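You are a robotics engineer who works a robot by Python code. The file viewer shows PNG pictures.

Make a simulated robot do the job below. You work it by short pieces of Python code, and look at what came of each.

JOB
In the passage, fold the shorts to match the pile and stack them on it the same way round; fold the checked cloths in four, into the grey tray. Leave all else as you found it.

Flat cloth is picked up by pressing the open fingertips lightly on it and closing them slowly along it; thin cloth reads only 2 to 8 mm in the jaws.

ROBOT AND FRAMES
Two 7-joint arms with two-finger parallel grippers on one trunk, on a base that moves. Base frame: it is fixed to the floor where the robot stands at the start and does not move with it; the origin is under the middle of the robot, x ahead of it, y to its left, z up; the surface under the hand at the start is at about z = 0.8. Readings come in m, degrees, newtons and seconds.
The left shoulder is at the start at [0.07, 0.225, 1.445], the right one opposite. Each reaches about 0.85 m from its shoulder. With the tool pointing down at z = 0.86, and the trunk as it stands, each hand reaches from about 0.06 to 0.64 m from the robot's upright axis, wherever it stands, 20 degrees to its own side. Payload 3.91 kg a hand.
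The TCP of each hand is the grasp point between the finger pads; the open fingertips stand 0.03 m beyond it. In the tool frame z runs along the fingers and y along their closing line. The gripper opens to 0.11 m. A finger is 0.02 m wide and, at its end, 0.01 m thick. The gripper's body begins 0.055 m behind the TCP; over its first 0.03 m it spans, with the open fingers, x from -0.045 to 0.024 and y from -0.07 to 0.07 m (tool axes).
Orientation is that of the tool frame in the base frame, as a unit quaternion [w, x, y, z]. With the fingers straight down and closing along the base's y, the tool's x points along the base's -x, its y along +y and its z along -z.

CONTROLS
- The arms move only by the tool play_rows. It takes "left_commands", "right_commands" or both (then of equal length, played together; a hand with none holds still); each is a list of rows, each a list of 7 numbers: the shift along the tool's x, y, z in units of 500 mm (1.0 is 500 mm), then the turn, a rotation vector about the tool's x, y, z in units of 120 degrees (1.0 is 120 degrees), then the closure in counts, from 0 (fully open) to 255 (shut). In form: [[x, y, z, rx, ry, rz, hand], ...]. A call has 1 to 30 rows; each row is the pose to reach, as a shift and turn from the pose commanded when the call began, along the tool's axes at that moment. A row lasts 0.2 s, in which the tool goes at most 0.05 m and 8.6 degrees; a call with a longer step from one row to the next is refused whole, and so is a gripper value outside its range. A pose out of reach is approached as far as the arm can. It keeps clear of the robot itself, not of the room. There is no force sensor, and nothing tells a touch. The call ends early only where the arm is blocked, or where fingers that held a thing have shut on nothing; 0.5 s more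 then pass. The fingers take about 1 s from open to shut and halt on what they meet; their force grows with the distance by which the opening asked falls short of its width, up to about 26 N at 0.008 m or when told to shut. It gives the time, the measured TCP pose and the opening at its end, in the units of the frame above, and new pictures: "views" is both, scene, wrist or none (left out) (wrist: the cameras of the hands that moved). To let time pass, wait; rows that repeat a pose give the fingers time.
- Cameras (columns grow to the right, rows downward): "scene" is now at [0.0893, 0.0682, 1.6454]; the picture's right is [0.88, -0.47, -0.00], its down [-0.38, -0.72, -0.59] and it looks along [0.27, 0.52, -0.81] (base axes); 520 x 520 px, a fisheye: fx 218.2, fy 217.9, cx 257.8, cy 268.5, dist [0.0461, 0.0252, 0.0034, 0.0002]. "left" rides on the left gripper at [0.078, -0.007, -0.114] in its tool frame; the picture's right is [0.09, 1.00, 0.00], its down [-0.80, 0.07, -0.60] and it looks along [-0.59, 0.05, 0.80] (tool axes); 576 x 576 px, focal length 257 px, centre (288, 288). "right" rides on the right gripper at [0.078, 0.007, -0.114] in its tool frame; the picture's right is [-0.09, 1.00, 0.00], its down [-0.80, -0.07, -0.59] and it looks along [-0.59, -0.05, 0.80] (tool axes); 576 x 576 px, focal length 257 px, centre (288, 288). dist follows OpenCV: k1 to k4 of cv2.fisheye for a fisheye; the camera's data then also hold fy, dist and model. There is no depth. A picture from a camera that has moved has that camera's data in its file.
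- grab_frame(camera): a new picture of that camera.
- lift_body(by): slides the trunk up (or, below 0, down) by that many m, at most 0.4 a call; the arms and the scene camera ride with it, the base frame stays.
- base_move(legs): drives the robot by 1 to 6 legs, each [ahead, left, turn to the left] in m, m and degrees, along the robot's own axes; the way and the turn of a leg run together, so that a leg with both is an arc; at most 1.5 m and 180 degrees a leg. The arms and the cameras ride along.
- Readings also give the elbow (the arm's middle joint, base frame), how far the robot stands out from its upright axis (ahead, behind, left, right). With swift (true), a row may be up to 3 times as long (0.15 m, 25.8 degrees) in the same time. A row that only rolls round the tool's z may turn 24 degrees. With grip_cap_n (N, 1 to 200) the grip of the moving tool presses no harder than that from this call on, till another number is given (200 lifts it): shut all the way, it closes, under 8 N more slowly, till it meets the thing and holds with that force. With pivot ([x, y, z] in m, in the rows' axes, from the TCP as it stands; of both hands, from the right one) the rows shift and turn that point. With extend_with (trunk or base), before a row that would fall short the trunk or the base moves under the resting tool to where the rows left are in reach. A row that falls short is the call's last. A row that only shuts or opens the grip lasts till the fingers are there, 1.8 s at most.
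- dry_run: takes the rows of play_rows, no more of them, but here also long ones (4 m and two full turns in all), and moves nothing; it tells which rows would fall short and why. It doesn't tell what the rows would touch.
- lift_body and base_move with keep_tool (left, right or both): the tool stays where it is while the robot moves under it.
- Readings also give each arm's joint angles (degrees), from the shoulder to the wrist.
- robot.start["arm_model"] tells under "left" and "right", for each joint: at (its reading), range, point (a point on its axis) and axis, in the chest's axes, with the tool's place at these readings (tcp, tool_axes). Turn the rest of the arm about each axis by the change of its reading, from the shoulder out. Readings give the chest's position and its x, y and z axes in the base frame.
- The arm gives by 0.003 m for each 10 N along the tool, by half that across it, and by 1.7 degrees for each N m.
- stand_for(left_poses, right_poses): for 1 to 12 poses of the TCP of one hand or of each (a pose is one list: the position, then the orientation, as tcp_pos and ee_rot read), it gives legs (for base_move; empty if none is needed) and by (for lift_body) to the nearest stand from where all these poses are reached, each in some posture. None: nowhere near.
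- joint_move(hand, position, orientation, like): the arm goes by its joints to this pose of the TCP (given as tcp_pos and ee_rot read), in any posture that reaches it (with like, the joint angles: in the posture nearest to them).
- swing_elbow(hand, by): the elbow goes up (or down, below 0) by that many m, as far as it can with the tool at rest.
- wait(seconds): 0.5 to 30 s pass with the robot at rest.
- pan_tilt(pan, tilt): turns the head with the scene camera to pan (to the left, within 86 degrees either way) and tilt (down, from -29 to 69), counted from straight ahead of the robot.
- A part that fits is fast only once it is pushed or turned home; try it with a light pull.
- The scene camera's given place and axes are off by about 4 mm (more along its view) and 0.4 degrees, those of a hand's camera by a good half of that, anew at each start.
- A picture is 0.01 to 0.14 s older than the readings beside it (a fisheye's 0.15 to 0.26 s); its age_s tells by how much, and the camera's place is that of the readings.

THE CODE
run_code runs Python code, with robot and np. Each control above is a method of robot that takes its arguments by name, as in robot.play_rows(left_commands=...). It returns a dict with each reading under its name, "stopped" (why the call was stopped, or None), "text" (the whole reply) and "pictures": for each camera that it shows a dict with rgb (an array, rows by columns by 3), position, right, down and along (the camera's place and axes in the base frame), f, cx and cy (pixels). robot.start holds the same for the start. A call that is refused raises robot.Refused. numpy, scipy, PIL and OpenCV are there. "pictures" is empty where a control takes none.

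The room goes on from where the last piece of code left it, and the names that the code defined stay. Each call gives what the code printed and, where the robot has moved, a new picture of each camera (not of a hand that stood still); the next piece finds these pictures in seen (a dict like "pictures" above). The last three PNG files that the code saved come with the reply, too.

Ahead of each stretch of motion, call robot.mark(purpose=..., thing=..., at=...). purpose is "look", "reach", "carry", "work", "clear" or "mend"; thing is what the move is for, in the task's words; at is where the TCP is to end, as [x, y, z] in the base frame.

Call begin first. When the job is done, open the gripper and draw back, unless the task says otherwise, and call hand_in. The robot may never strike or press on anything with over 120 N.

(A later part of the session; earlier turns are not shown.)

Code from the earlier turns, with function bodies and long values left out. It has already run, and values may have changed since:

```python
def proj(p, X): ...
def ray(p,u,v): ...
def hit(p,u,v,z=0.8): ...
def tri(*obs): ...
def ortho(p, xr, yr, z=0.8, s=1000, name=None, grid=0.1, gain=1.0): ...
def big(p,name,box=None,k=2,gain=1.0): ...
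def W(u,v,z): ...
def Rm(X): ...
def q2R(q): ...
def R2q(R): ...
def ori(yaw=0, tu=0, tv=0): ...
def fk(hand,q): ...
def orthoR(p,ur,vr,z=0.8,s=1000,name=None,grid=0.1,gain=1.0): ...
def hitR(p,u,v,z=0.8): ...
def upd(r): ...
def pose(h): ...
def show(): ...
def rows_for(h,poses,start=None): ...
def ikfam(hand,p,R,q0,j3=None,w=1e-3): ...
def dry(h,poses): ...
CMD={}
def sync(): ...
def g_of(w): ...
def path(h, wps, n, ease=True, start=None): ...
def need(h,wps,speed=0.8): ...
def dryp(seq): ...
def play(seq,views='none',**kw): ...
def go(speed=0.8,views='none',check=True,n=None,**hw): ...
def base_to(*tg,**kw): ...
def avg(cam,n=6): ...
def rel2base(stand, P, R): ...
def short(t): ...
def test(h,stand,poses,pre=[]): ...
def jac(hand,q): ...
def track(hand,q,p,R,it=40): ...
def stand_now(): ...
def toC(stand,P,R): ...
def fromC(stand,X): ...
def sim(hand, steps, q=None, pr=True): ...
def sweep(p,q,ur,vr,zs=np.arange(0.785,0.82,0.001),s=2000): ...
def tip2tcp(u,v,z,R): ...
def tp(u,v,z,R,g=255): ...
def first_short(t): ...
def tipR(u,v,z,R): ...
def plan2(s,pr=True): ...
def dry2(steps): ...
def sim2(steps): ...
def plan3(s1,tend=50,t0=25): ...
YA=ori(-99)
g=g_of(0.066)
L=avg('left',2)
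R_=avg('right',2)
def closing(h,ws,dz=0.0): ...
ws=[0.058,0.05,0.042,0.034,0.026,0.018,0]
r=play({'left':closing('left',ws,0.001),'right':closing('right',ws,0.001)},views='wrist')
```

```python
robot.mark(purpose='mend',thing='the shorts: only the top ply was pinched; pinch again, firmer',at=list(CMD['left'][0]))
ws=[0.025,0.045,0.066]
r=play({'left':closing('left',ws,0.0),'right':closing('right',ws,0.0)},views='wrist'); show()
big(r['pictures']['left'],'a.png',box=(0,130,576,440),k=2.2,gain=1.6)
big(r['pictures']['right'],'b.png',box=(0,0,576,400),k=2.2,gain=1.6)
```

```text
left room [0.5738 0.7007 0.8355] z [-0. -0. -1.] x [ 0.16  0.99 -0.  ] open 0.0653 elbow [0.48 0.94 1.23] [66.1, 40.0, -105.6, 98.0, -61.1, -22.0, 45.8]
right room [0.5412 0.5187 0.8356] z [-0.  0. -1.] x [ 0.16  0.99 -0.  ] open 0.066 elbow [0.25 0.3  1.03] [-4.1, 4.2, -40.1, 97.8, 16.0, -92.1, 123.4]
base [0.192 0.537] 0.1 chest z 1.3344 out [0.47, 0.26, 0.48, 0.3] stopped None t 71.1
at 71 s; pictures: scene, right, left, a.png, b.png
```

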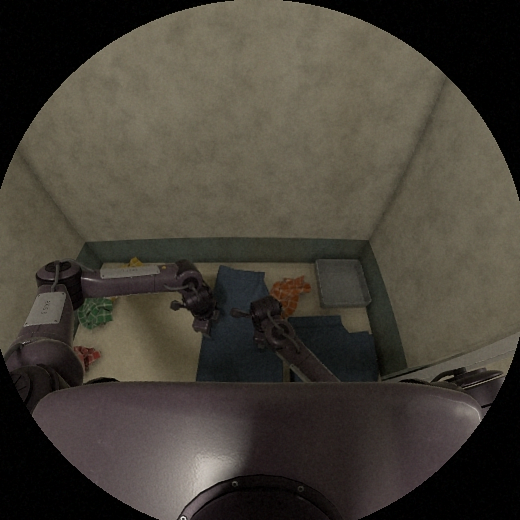

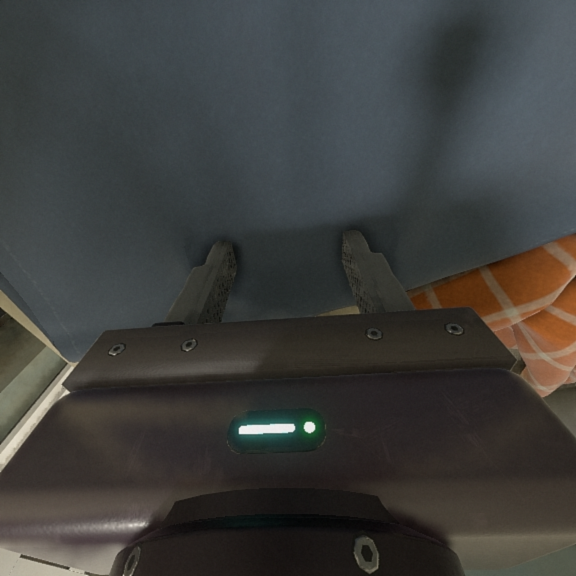

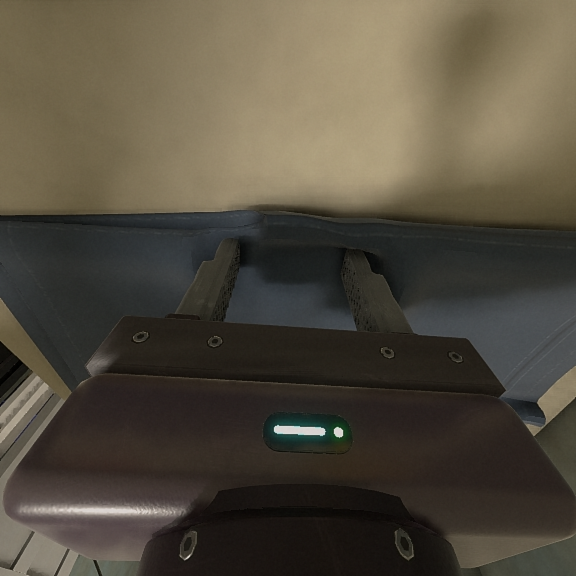

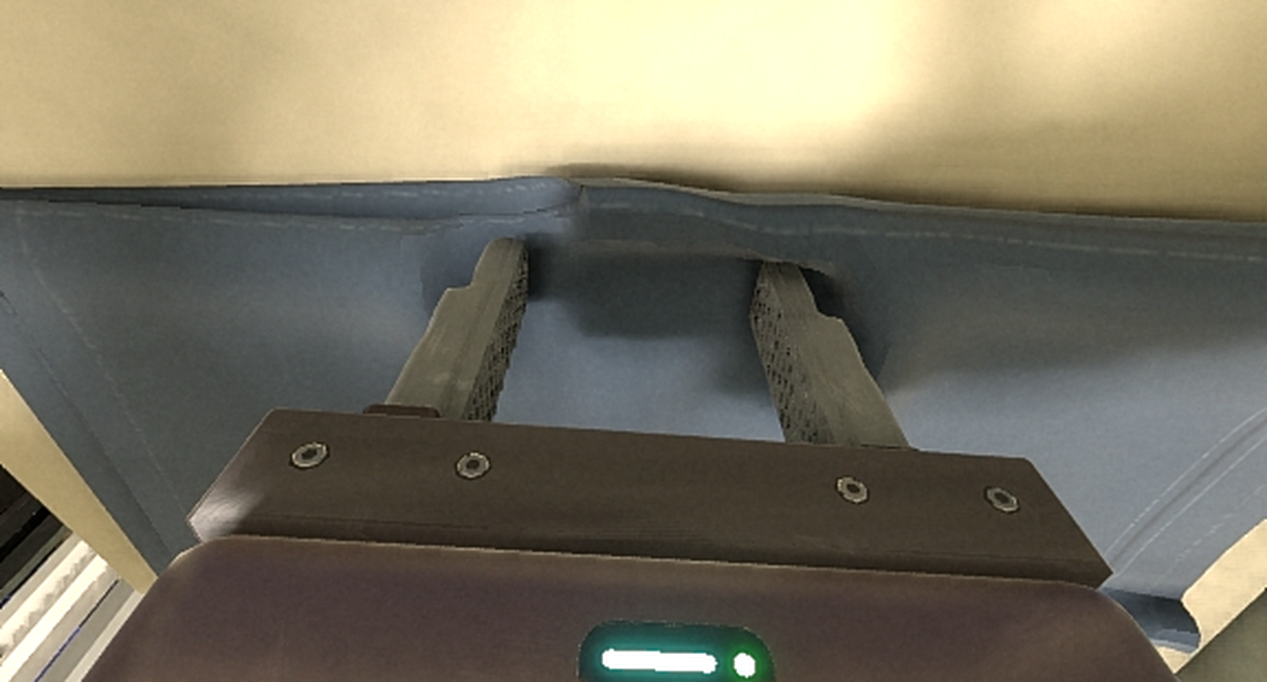

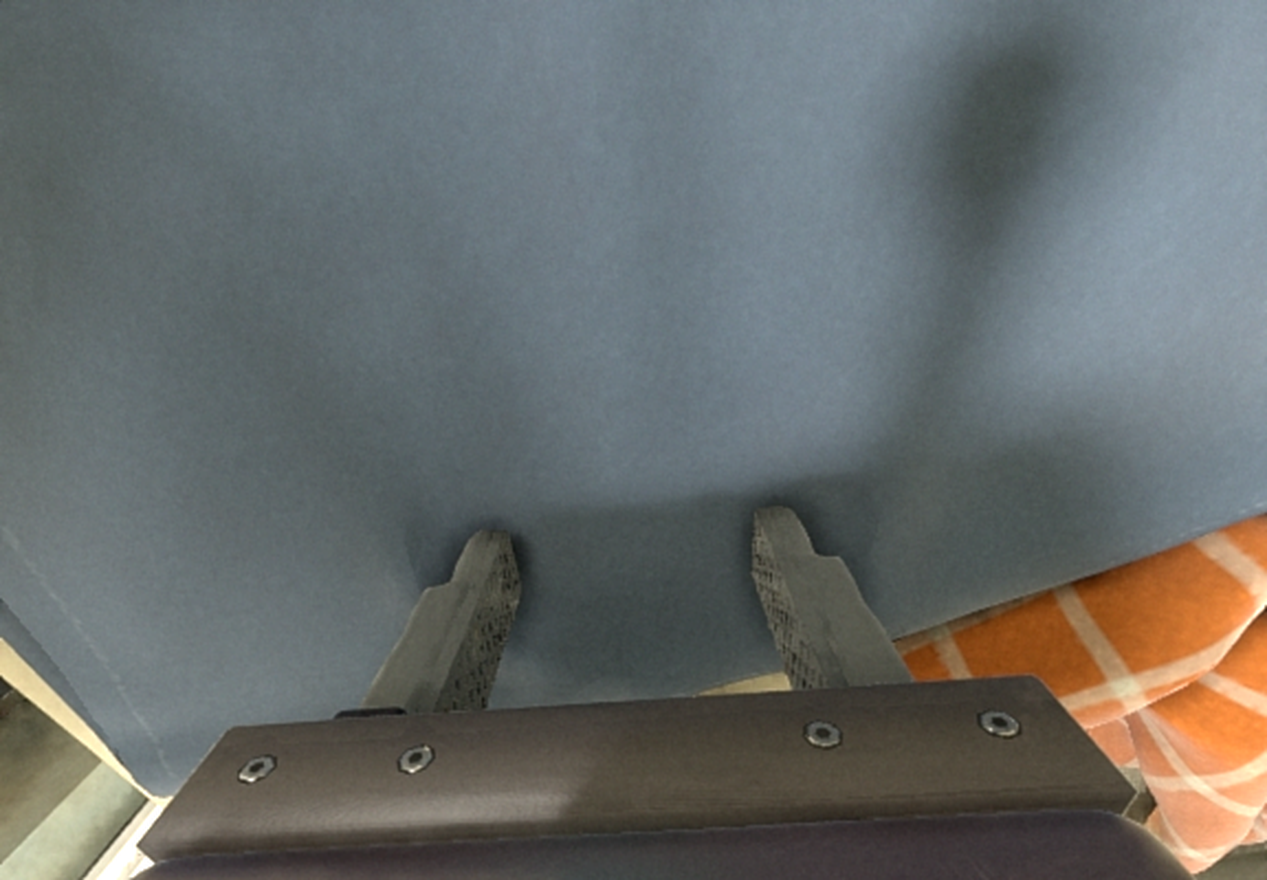

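```python
go(left=[tp(0.573,0.701,0.799,YA,g)],right=[tp(0.541,0.519,0.799,YA,g)],n=2); show()
ws=[0.057,0.048,0.039]
r=play({'left':closing('left',ws,0.0),'right':closing('right',ws,0.0)},views='wrist'); show()
big(r['pictures']['left'],'a.png',box=(0,130,576,440),k=2.2,gain=1.6)
big(r['pictures']['right'],'b.png',box=(0,0,576,400),k=2.2,gain=1.6)
```

```text
left room [0.5737 0.7008 0.8342] z [-0. -0. -1.] x [ 0.16  0.99 -0.  ] open 0.065 elbow [0.48 0.94 1.23] [65.9, 39.9, -105.6, 97.6, -60.7, -22.1, 45.5]
right room [0.541  0.5186 0.8342] z [ 0.  0. -1.] x [0.16 0.99 0.  ] open 0.0659 elbow [0.25 0.3  1.03] [-4.2, 4.0, -39.9, 97.4, 16.0, -91.5, 123.2]
base [0.192 0.537] 0.1 chest z 1.3348 out [0.47, 0.26, 0.48, 0.3] stopped None t 71.7
left room [0.5742 0.7    0.8343] z [ 0. -0. -1.] x [0.16 0.99 0.  ] open 0.0376 elbow [0.48 0.94 1.23] [65.9, 39.8, -105.6, 97.6, -60.7, -22.3, 45.6]
right room [0.5416 0.5187 0.8342] z [ 0.    0.01 -1.  ] x [0.16 0.99 0.01] open 0.0381 elbow [0.25 0.3  1.03] [-4.4, 3.9, -39.7, 97.5, 16.0, -91.3, 123.0]
base [0.192 0.537] 0.1 chest z 1.3345 out [0.47, 0.26, 0.48, 0.3] stopped None t 73.3
at 74 s; pictures: scene, right, left, a.png, b.png
```

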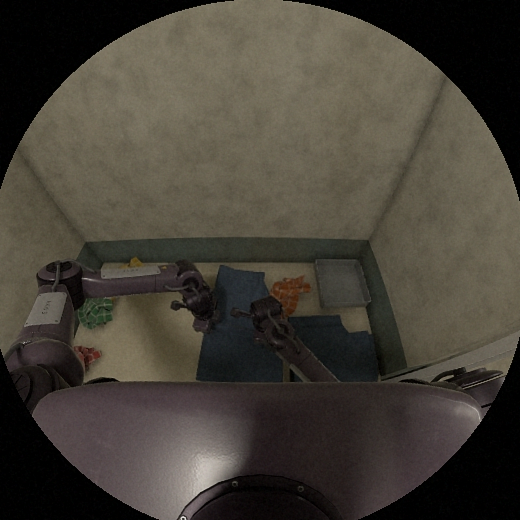

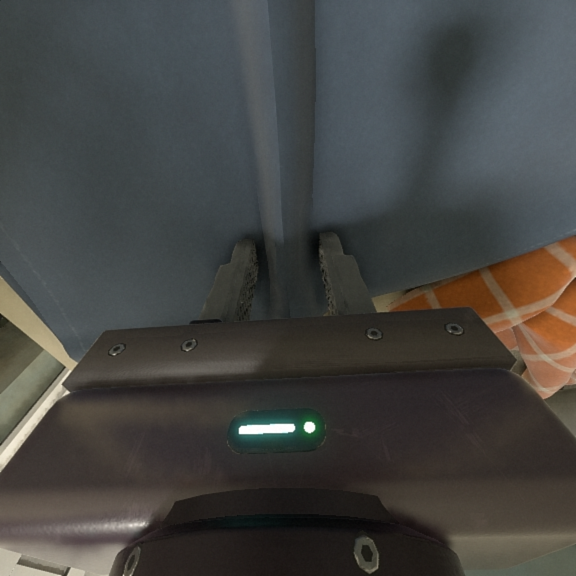

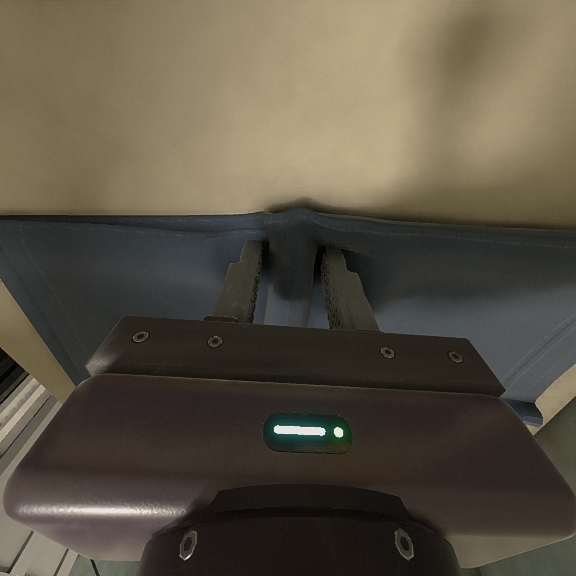

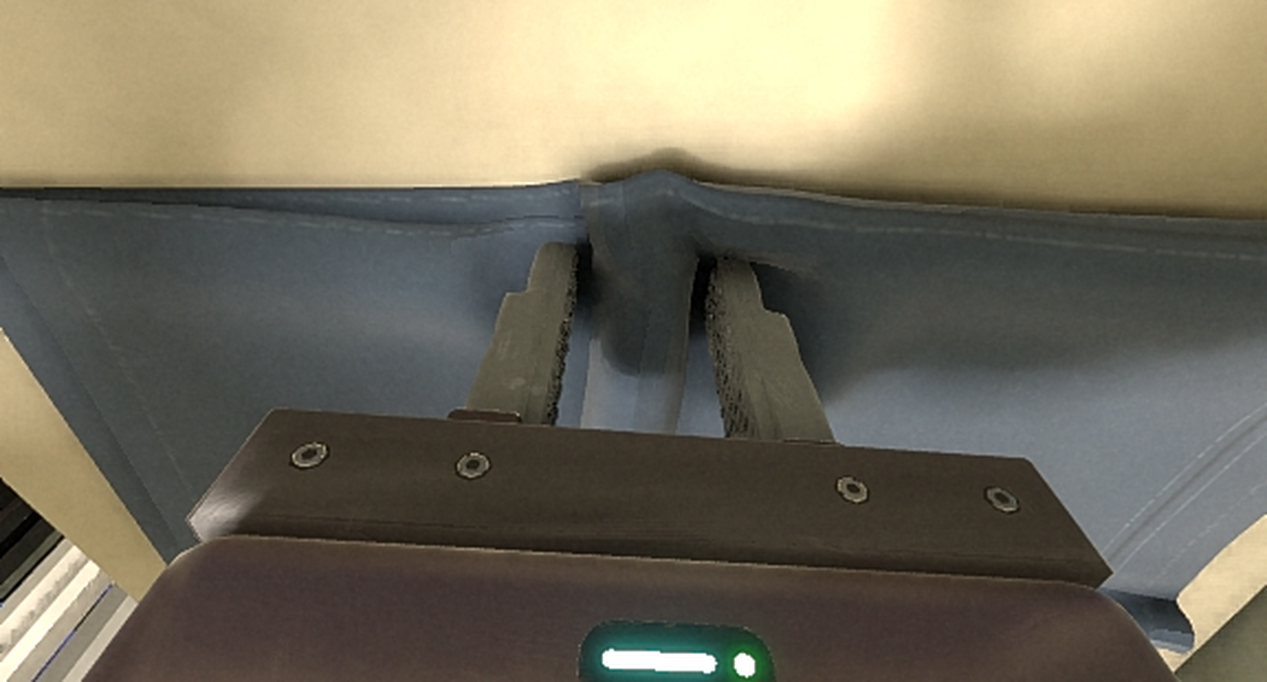

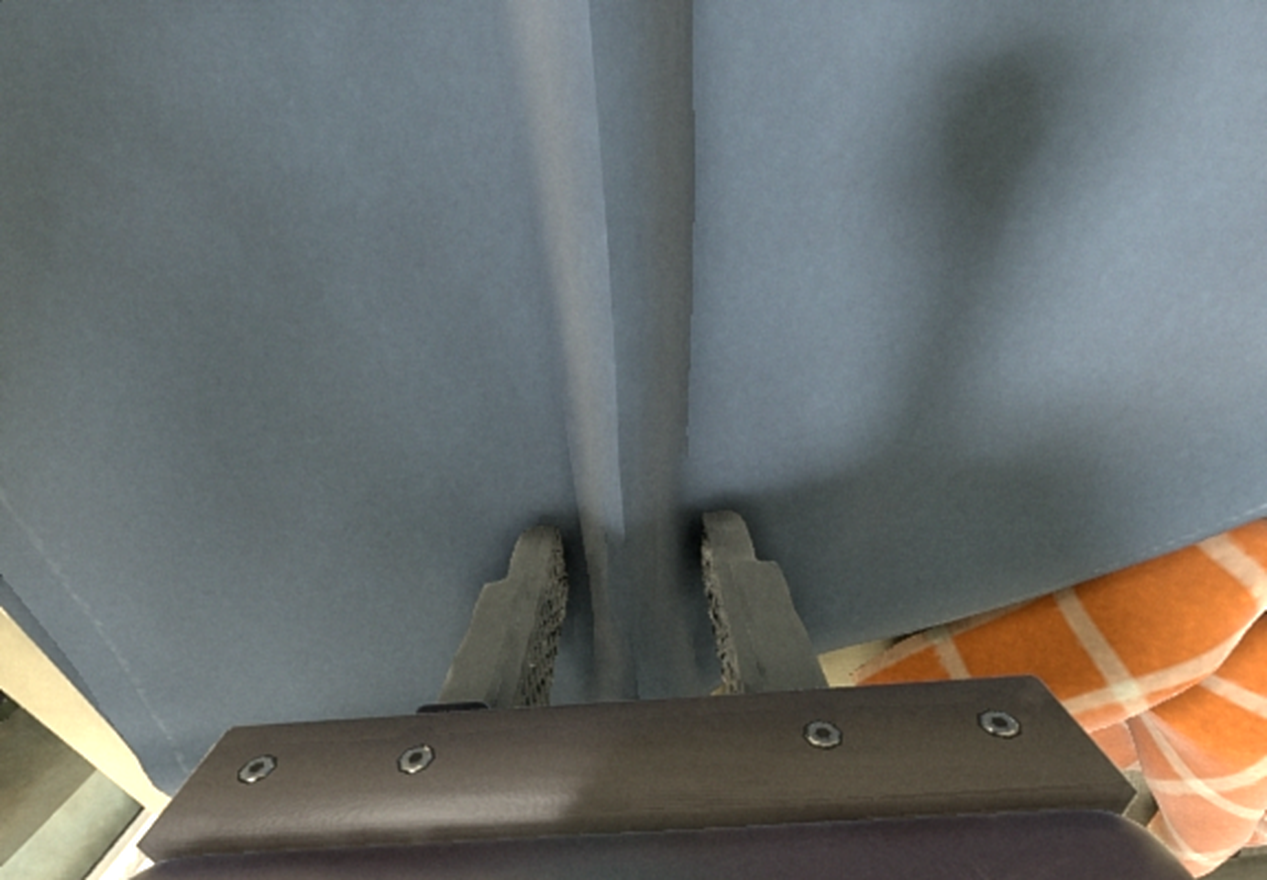

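```python
ws=[0.031,0.023,0.015,0]
r=play({'left':closing('left',ws,0.0),'right':closing('right',ws,0.0)},views='wrist'); show()
big(r['pictures']['left'],'a.png',box=(0,130,576,440),k=2.2,gain=1.6)
big(r['pictures']['right'],'b.png',box=(0,0,576,400),k=2.2,gain=1.6)
```

```text
left room [0.5741 0.6997 0.8347] z [ 0. -0. -1.] x [ 0.16  0.99 -0.  ] open 0.0076 elbow [0.48 0.94 1.23] [65.8, 39.9, -105.5, 97.7, -60.7, -22.4, 45.6]
right room [0.5422 0.5192 0.8345] z [ 0.01  0.01 -1.  ] x [0.16 0.99 0.01] open 0.0081 elbow [0.25 0.3  1.03] [-4.2, 4.0, -39.9, 97.5, 16.1, -91.3, 123.0]
base [0.192 0.537] 0.1 chest z 1.3345 out [0.47, 0.26, 0.48, 0.3] stopped None t 79.3
at 79 s; pictures: scene, right, left, a.png, b.png
```

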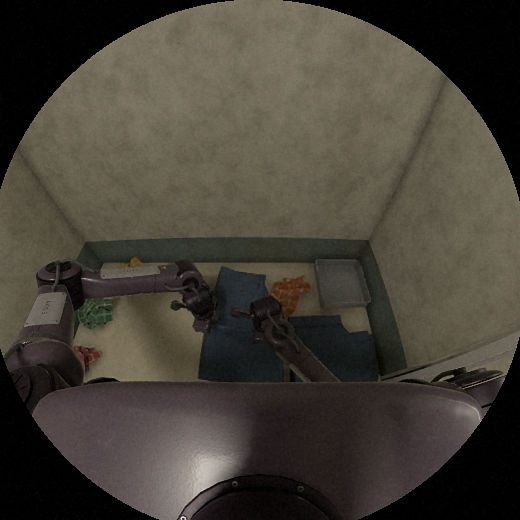

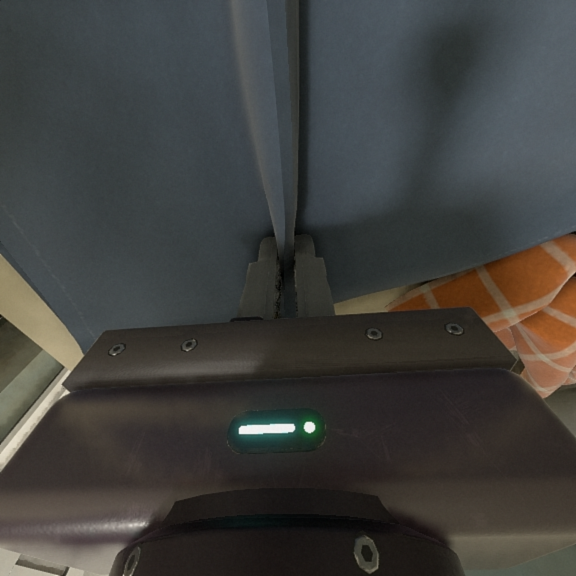

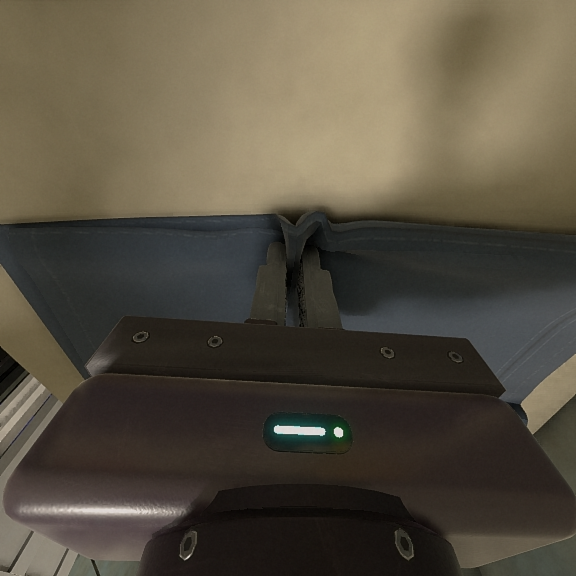

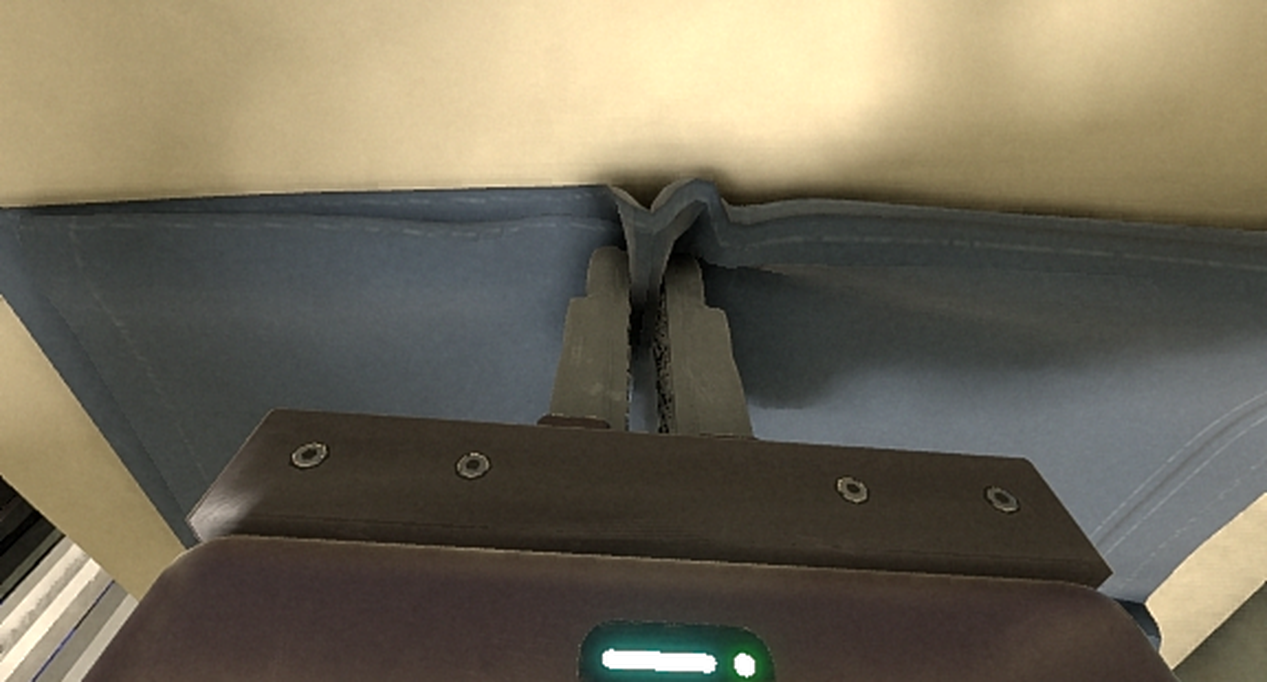

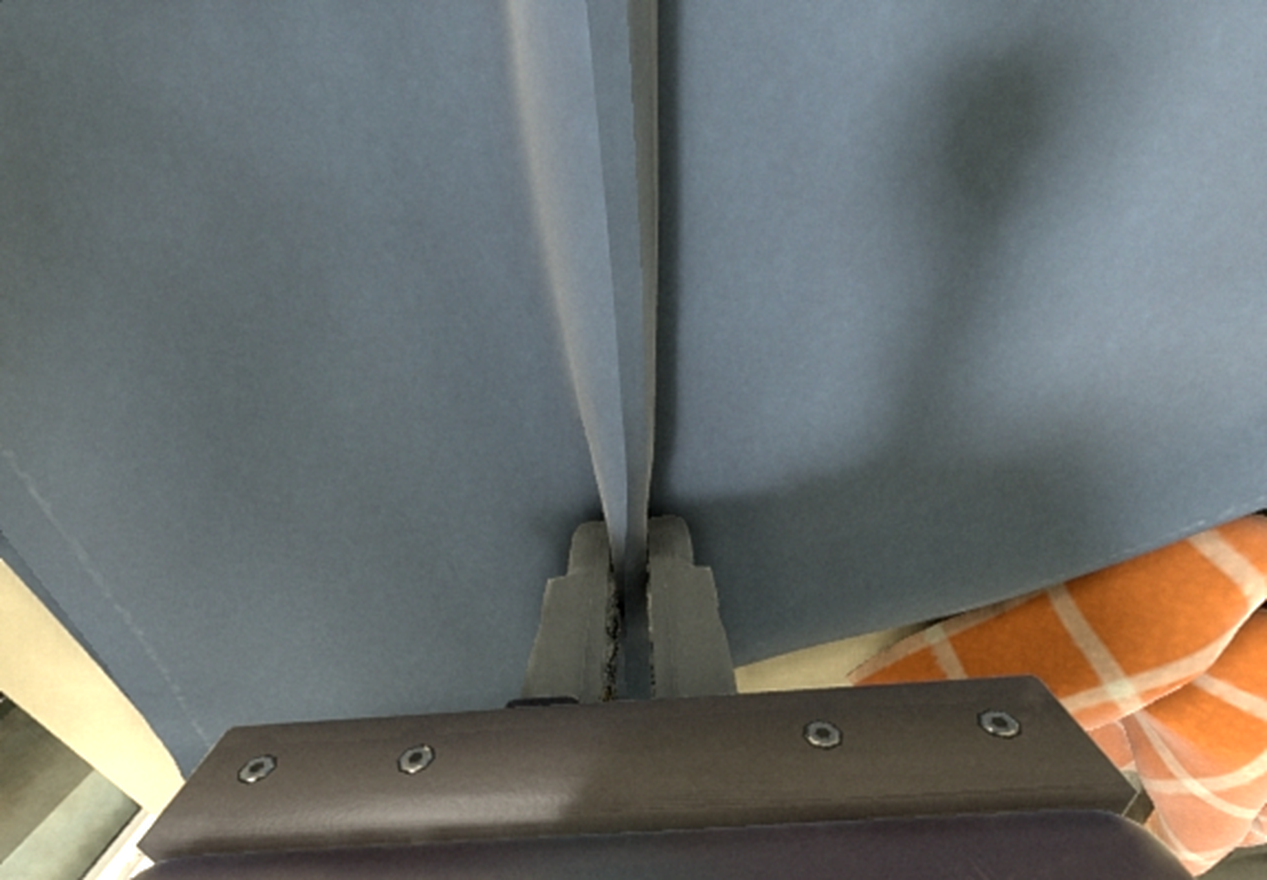

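```python
robot.mark(purpose='carry',thing='the shorts: lift by the cross-fold line and lay them on the pile',at=list(W(0.34,0.40,0.85)))
dd=np.hypot(0.573-0.541,0.701-0.519); print(dd)
def pair(u,v,z,yaw,tu,g=255,d=None):
    # u,v: middle between the hands; yaw: turn of the line between them from +v
    d=d or dd; e=np.array([-np.sin(np.radians(yaw)),np.cos(np.radians(yaw))])*d/2
    R=ori(-90+yaw,tu)
    return tp(u+e[0],v+e[1],z,R,g),tp(u-e[0],v-e[1],z,R,g)
def gopair(ws,**k):
    ps=[pair(*w) for w in ws]; return go(left=[p[0] for p in ps],right=[p[1] for p in ps],**k)
gopair([(0.559,0.615,0.85,-9,0),(0.585,0.625,0.94,-6,10),(0.635,0.615,1.03,-2,25)],speed=0.55); show()
big(seen['scene'] if False else robot.grab_frame(camera='scene')['pictures']['scene'],'a.png',box=(150,200,400,400),k=4.5,gain=2)
```

```text
0.18479177470872446
left room [0.6256 0.7076 1.0575] z [ 0.42 -0.   -0.91] x [0.03 1.   0.01] open 0.007 elbow [0.46 0.98 1.36] [97.6, 51.4, -105.3, 129.0, -73.5, -26.5, 73.3]
right room [0.6193 0.5222 1.0575] z [ 0.42  0.   -0.91] x [0.03 1.   0.02] open 0.0078 elbow [0.36 0.26 1.06] [17.9, 13.5, -49.4, 121.4, 10.8, -106.4, 132.6]
base [0.192 0.537] 0.1 chest z 1.3357 out [0.46, 0.26, 0.52, 0.35] stopped None t 82.6
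at 83 s; pictures: scene, right, left, a.png
```

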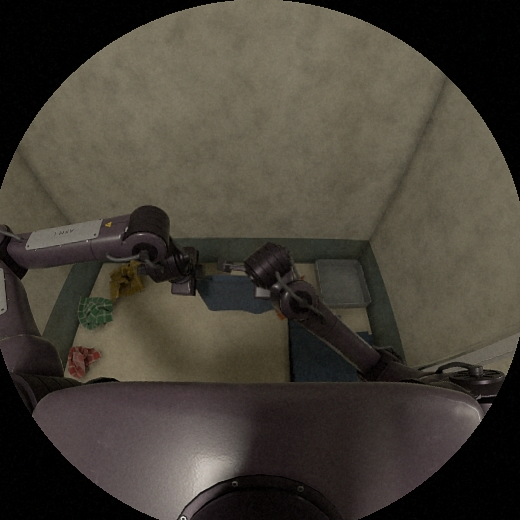

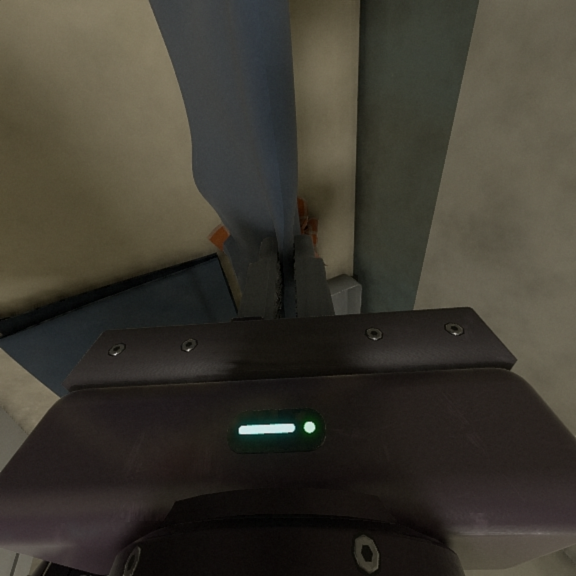

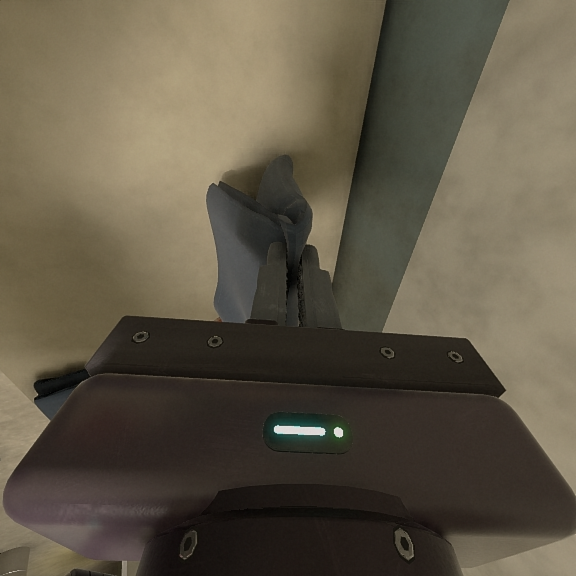

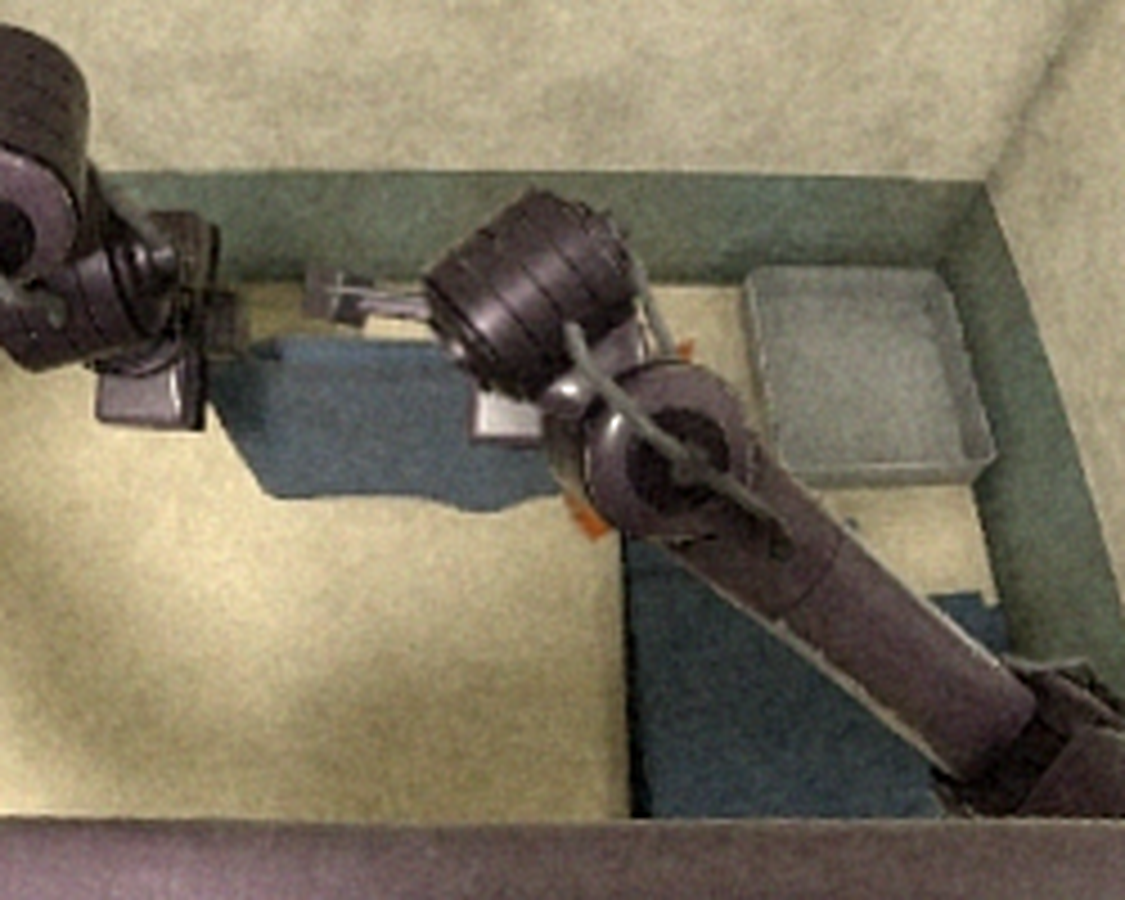

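```python
upd(robot.lift_body(by=0.075)); sync()
r=base_to((0.04,0.46,0)); show()
L=avg('left',2); S=avg('scene',5); R_=avg('right',2)
big(L,'a.png',box=(130,80,430,380),k=3.5,gain=1.8)
big(S,'b.png',box=(160,200,410,400),k=4.5,gain=2)
```

```text
legs [[-0.152, -0.077, -0.1]]
left room [0.4725 0.6306 1.1328] z [ 0.42  0.   -0.91] x [0.03 1.   0.02] open 0.007 elbow [0.31 0.91 1.43] [97.8, 51.5, -105.4, 129.2, -73.6, -26.6, 73.3]
right room [0.466  0.4453 1.1329] z [ 0.43  0.   -0.9 ] x [0.03 1.   0.02] open 0.0078 elbow [0.21 0.18 1.13] [18.0, 13.4, -49.4, 121.4, 10.6, -106.7, 132.7]
base [0.036 0.461] 0.3 chest z 1.4094 out [0.46, 0.26, 0.52, 0.35] stopped None t 87.6
at 90 s; pictures: scene, right, left, a.png, b.png
```

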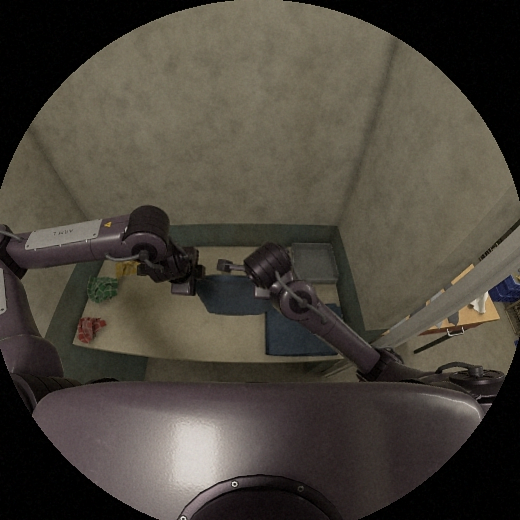

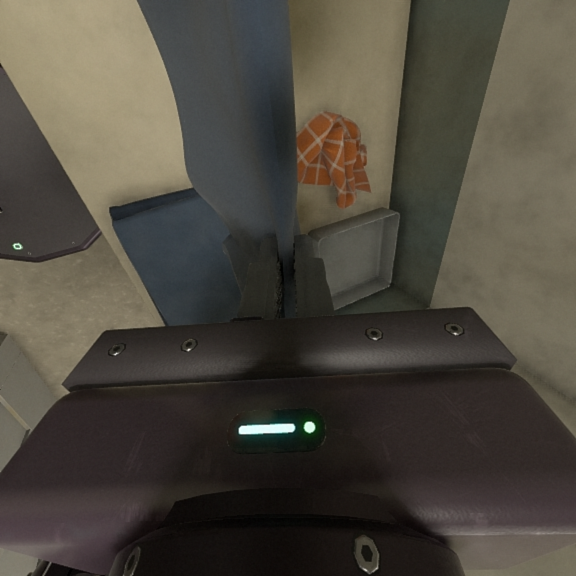

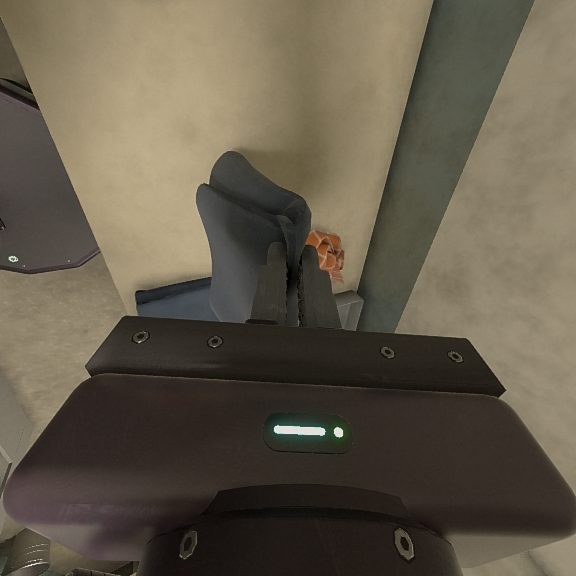

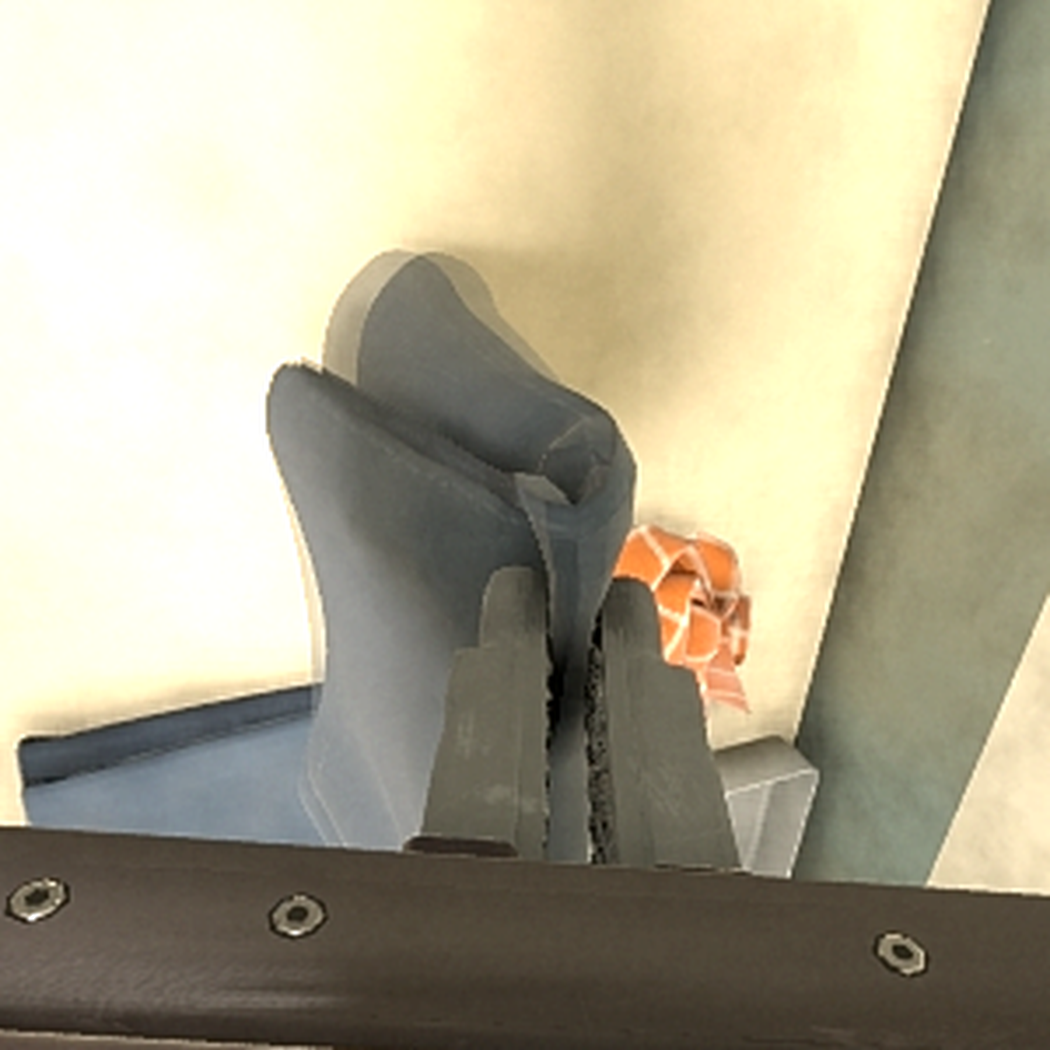

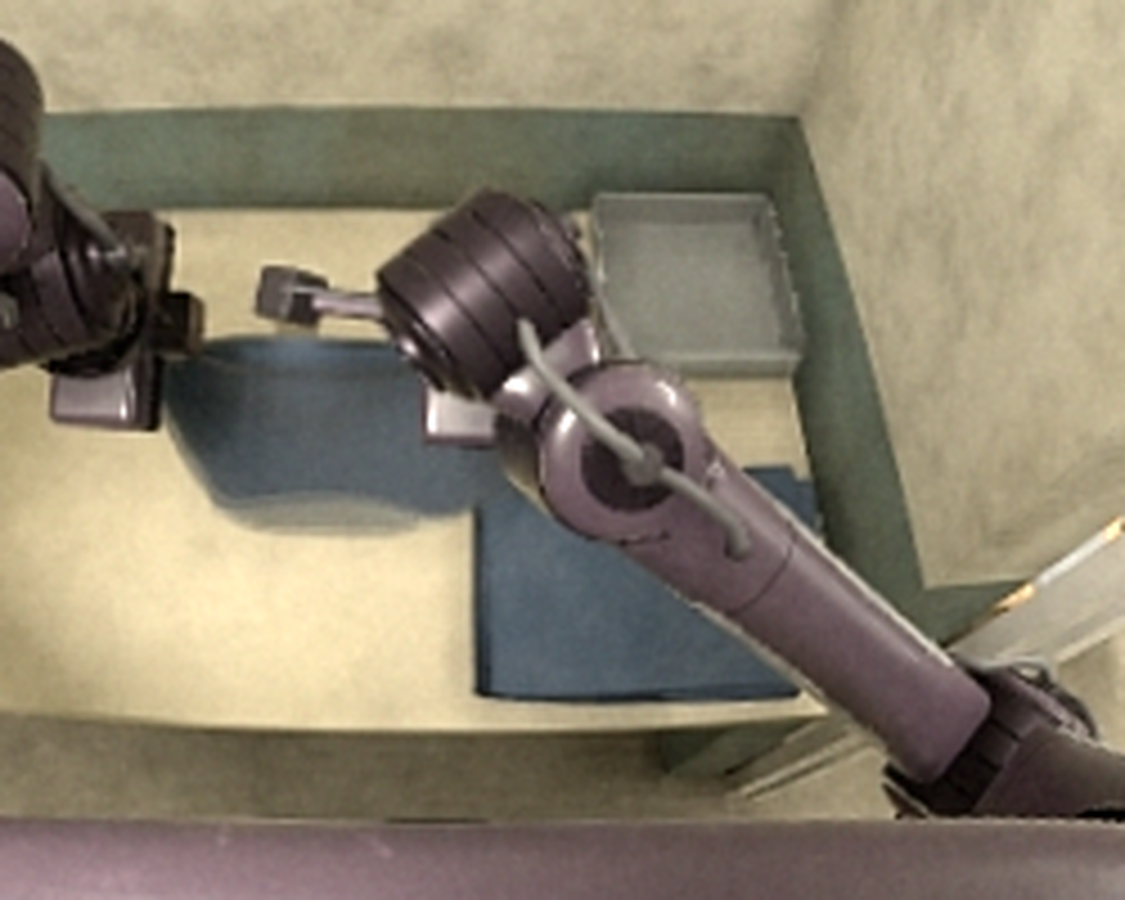

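```python
for i in range(4):
    L=robot.grab_frame(camera='left')['pictures']['left']
S=avg('scene',4); R_=avg('right',2)
big(L,'a.png',box=(130,80,430,380),k=3.5,gain=1.5)
print('tip L',Rm(pose('left')[0]+pose('left')[1].apply([0,0,.03])))
print('hem',hitR(L,203,184,0.925),'hem mid',hitR(L,215,305,0.925),'waist',hitR(L,232,152,0.85), 'hemR',hitR(R_,190,180,0.925))
orthoR(S,(0.25,0.9),(0.05,0.65),z=0.818,name='b.png',gain=2,grid=0.05,s=1600)
orthoR(R_,(0.25,0.9),(0.05,0.65),z=0.818,name='c.png',gain=1.5,grid=0.05,s=1600)
```

```text
tip L [0.48526097 0.63056831 1.10564037]
hem [0.4665837  0.62787768 0.925     ] hem mid [0.45975011 0.45389523 0.925     ] waist [0.52122534 0.64696904 0.85      ] hemR [0.44973999 0.46685239 0.925     ]
at 93 s; pictures: a.png, b.png, c.png
```

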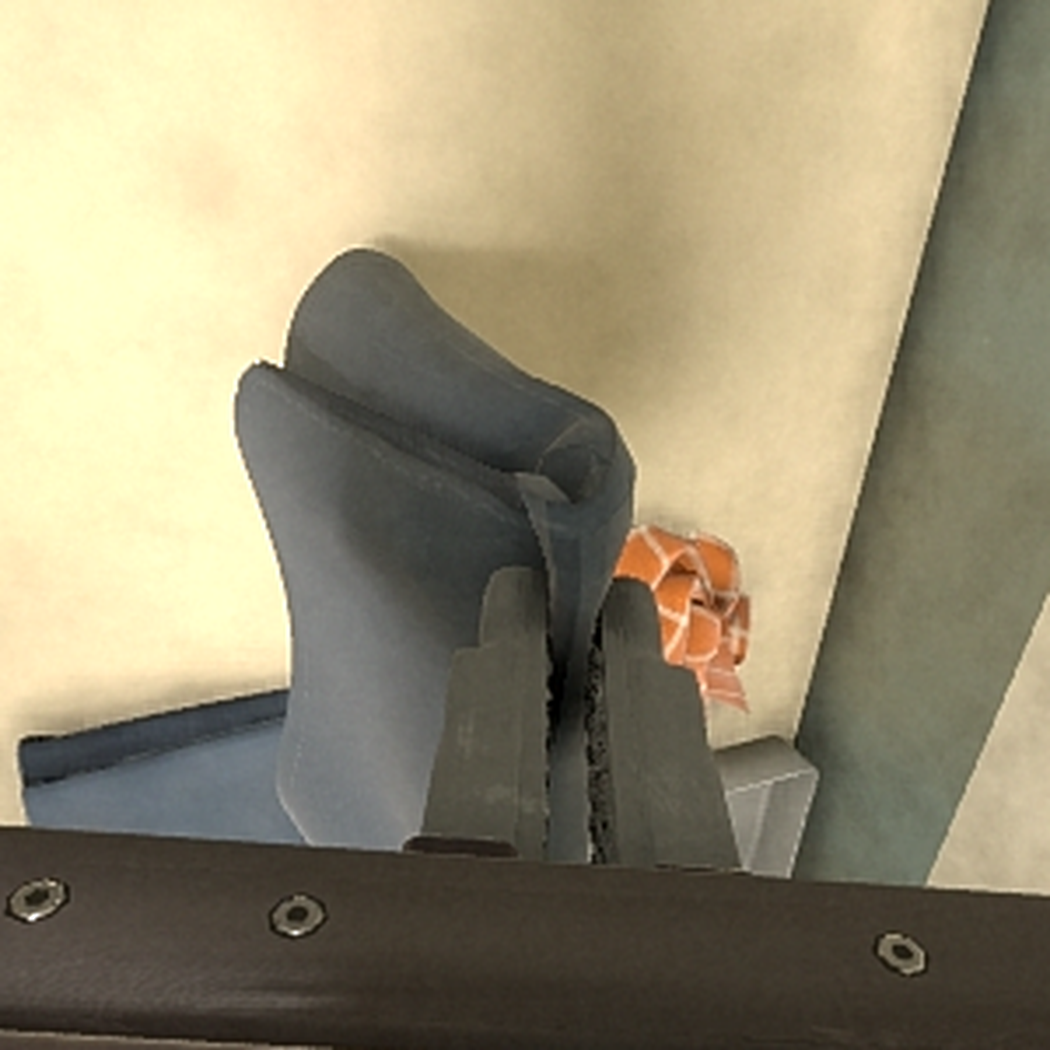

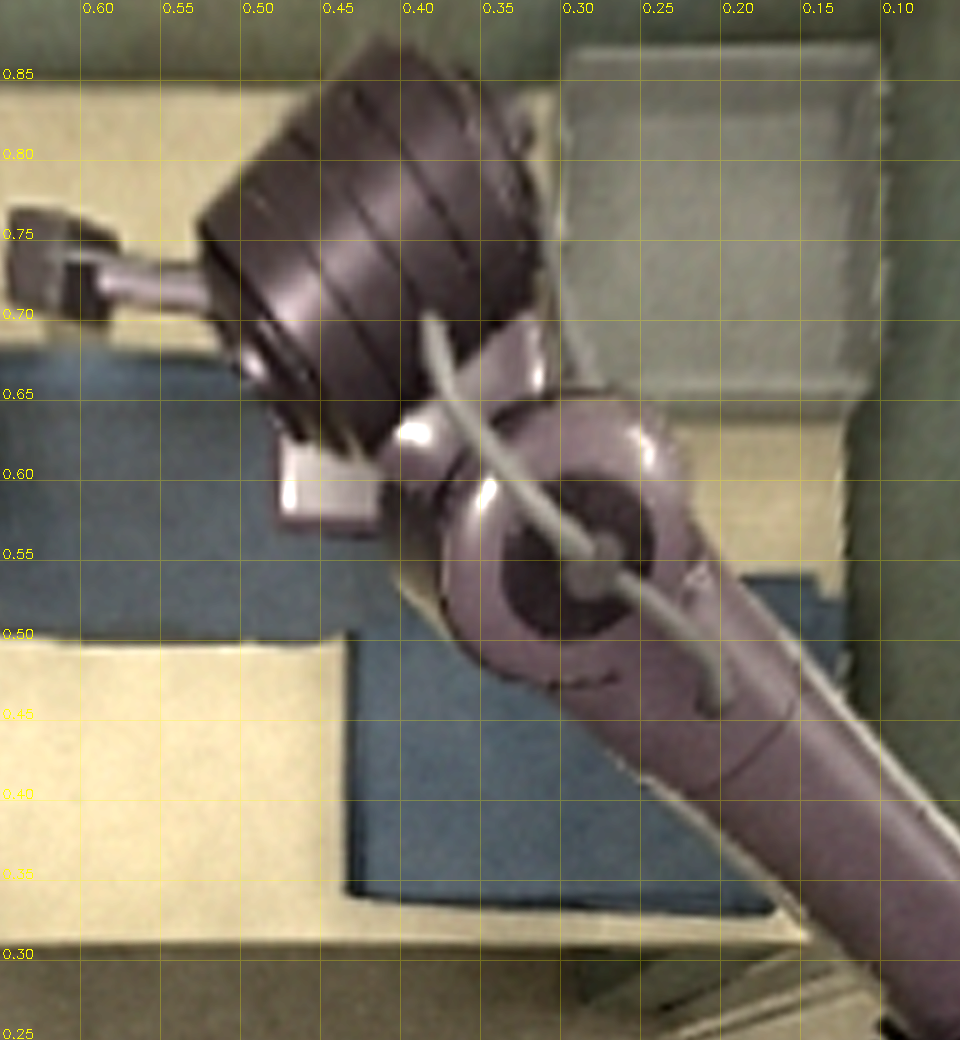

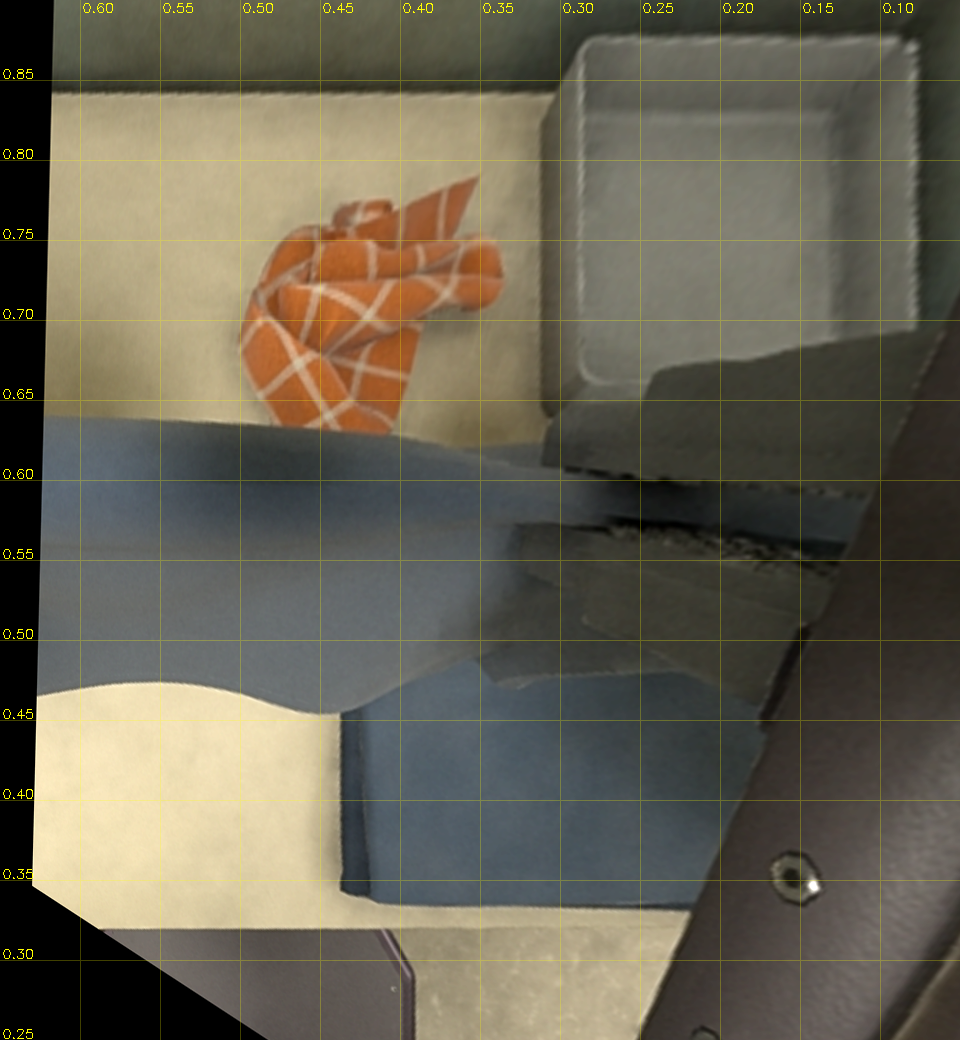

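```python
w1=[(0.52,0.40,1.12,0,27),(0.58,0.315,1.125,2,30),(0.66,0.313,1.12,2,32)]
w2=[(0.635,0.313,1.065,2,32),(0.575,0.312,1.003,2,33),(0.52,0.311,0.992,2,34)]
w3=[(0.447,0.309,0.915,1,38),(0.398,0.308,0.865,1,44),(0.368,0.307,0.838,1,50),(0.315,0.307,0.85,1,50)]
ps=[pair(*w) for w in w1+w2+w3]
s=stand_now()
sim('left',[(s,Rm(p[0][0]),p[0][1]) for p in ps]); sim('right',[(s,Rm(p[1][0]),p[1][1]) for p in ps])
print(short(dryp({'left':path('left',[p[0] for p in ps],30),'right':path('right',[p[1] for p in ps],30)})))
```

```text
left [0.506 0.492 1.147] q [  97   21 -101  111  -79  -23   90] err 0.000 elbow [0.39 0.77 1.44] wrist [0.42 0.49 1.39]
  left [0.562 0.407 1.151] q [  97    4 -101   89  -77  -23   86] err 0.000 elbow [0.4  0.69 1.44] wrist [0.46 0.41 1.39]
  left [0.641 0.405 1.145] q [  95    0 -104   71  -68  -21   72] err 0.000 elbow [0.4  0.67 1.43] wrist [0.52 0.41 1.38]
  left [0.616 0.405 1.09 ] q [  90    1 -107   75  -64  -26   75] err 0.000 elbow [0.41 0.67 1.41] wrist [0.51 0.42 1.33]
  left [0.555 0.404 1.028] q [  85    1 -112   83  -62  -35   82] err 0.000 elbow [0.4  0.67 1.37] wrist [0.45 0.41 1.27]
  left [0.5   0.403 1.017] q [  82    0 -113   91  -68  -42   93] err 0.000 elbow [0.4  0.67 1.36] wrist [0.4  0.4  1.25]
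  left [0.427 0.401 0.939] q [  71   -7 -122   89  -66  -56  101] err 0.000 elbow [0.38 0.63 1.31] wrist [0.33 0.39 1.16]
  left [0.376 0.4   0.887] q [  60  -13 -130   82  -66  -68  107] err 0.000 elbow [0.35 0.6  1.25] wrist [0.27 0.38 1.09]
  left [0.343 0.399 0.857] q [  50  -16 -135   73  -66  -77  110] err 0.000 elbow [0.32 0.59 1.22] wrist [0.23 0.38 1.05]
  left [0.29  0.399 0.869] q [  39  -11 -124   75  -78  -93  112] err 0.000 elbow [0.28 0.61 1.18] wrist [0.19 0.37 1.05]
  right [0.506 0.308 1.147] q [   5   12  -20  127   13 -103  101] err 0.000 elbow [0.15 0.18 1.12] wrist [0.36 0.29 1.27]
  right [0.568 0.223 1.151] q [  9   2  -1 118  11 -97  79] err 0.000 elbow [0.18 0.22 1.12] wrist [0.41 0.23 1.27]
  right [0.647 0.221 1.145] q [ 21   0   0 101  11 -90  78] err 0.000 elbow [0.23 0.23 1.14] wrist [0.48 0.23 1.27]
  right [0.622 0.221 1.09 ] q [ 12  -2   1 103  10 -83  76] err 0.000 elbow [0.19 0.24 1.12] wrist [0.45 0.24 1.22]
  right [0.562 0.22  1.028] q [ -3  -6   4 110   8 -73  74] err 0.000 elbow [0.11 0.26 1.11] wrist [0.39 0.24 1.17]
  right [0.506 0.219 1.017] q [-15  -9   6 119   6 -69  72] err 0.000 elbow [0.05 0.28 1.12] wrist [0.33 0.24 1.16]
  right [0.43  0.217 0.939] q [-31 -19  14 118  -9 -47  73] err 0.000 elbow [-0.02  0.33  1.16] wrist [0.24 0.23 1.1 ]
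  right [0.379 0.216 0.887] q [-39 -20  18 111 -17 -27  75] err 0.000 elbow [-0.06  0.33  1.18] wrist [0.18 0.22 1.05]
  right [0.347 0.215 0.857] q [-42 -19  21 104 -21 -11  75] err 0.000 elbow [-0.07  0.33  1.18] wrist [0.14 0.22 1.02]
  right [0.294 0.215 0.869] q [-51 -21  21 108 -25  -6  75] err 0.000 elbow [-0.1   0.33  1.22] wrist [0.09 0.22 1.04]
every row is in reach
at 93 s; pictures: scene
```

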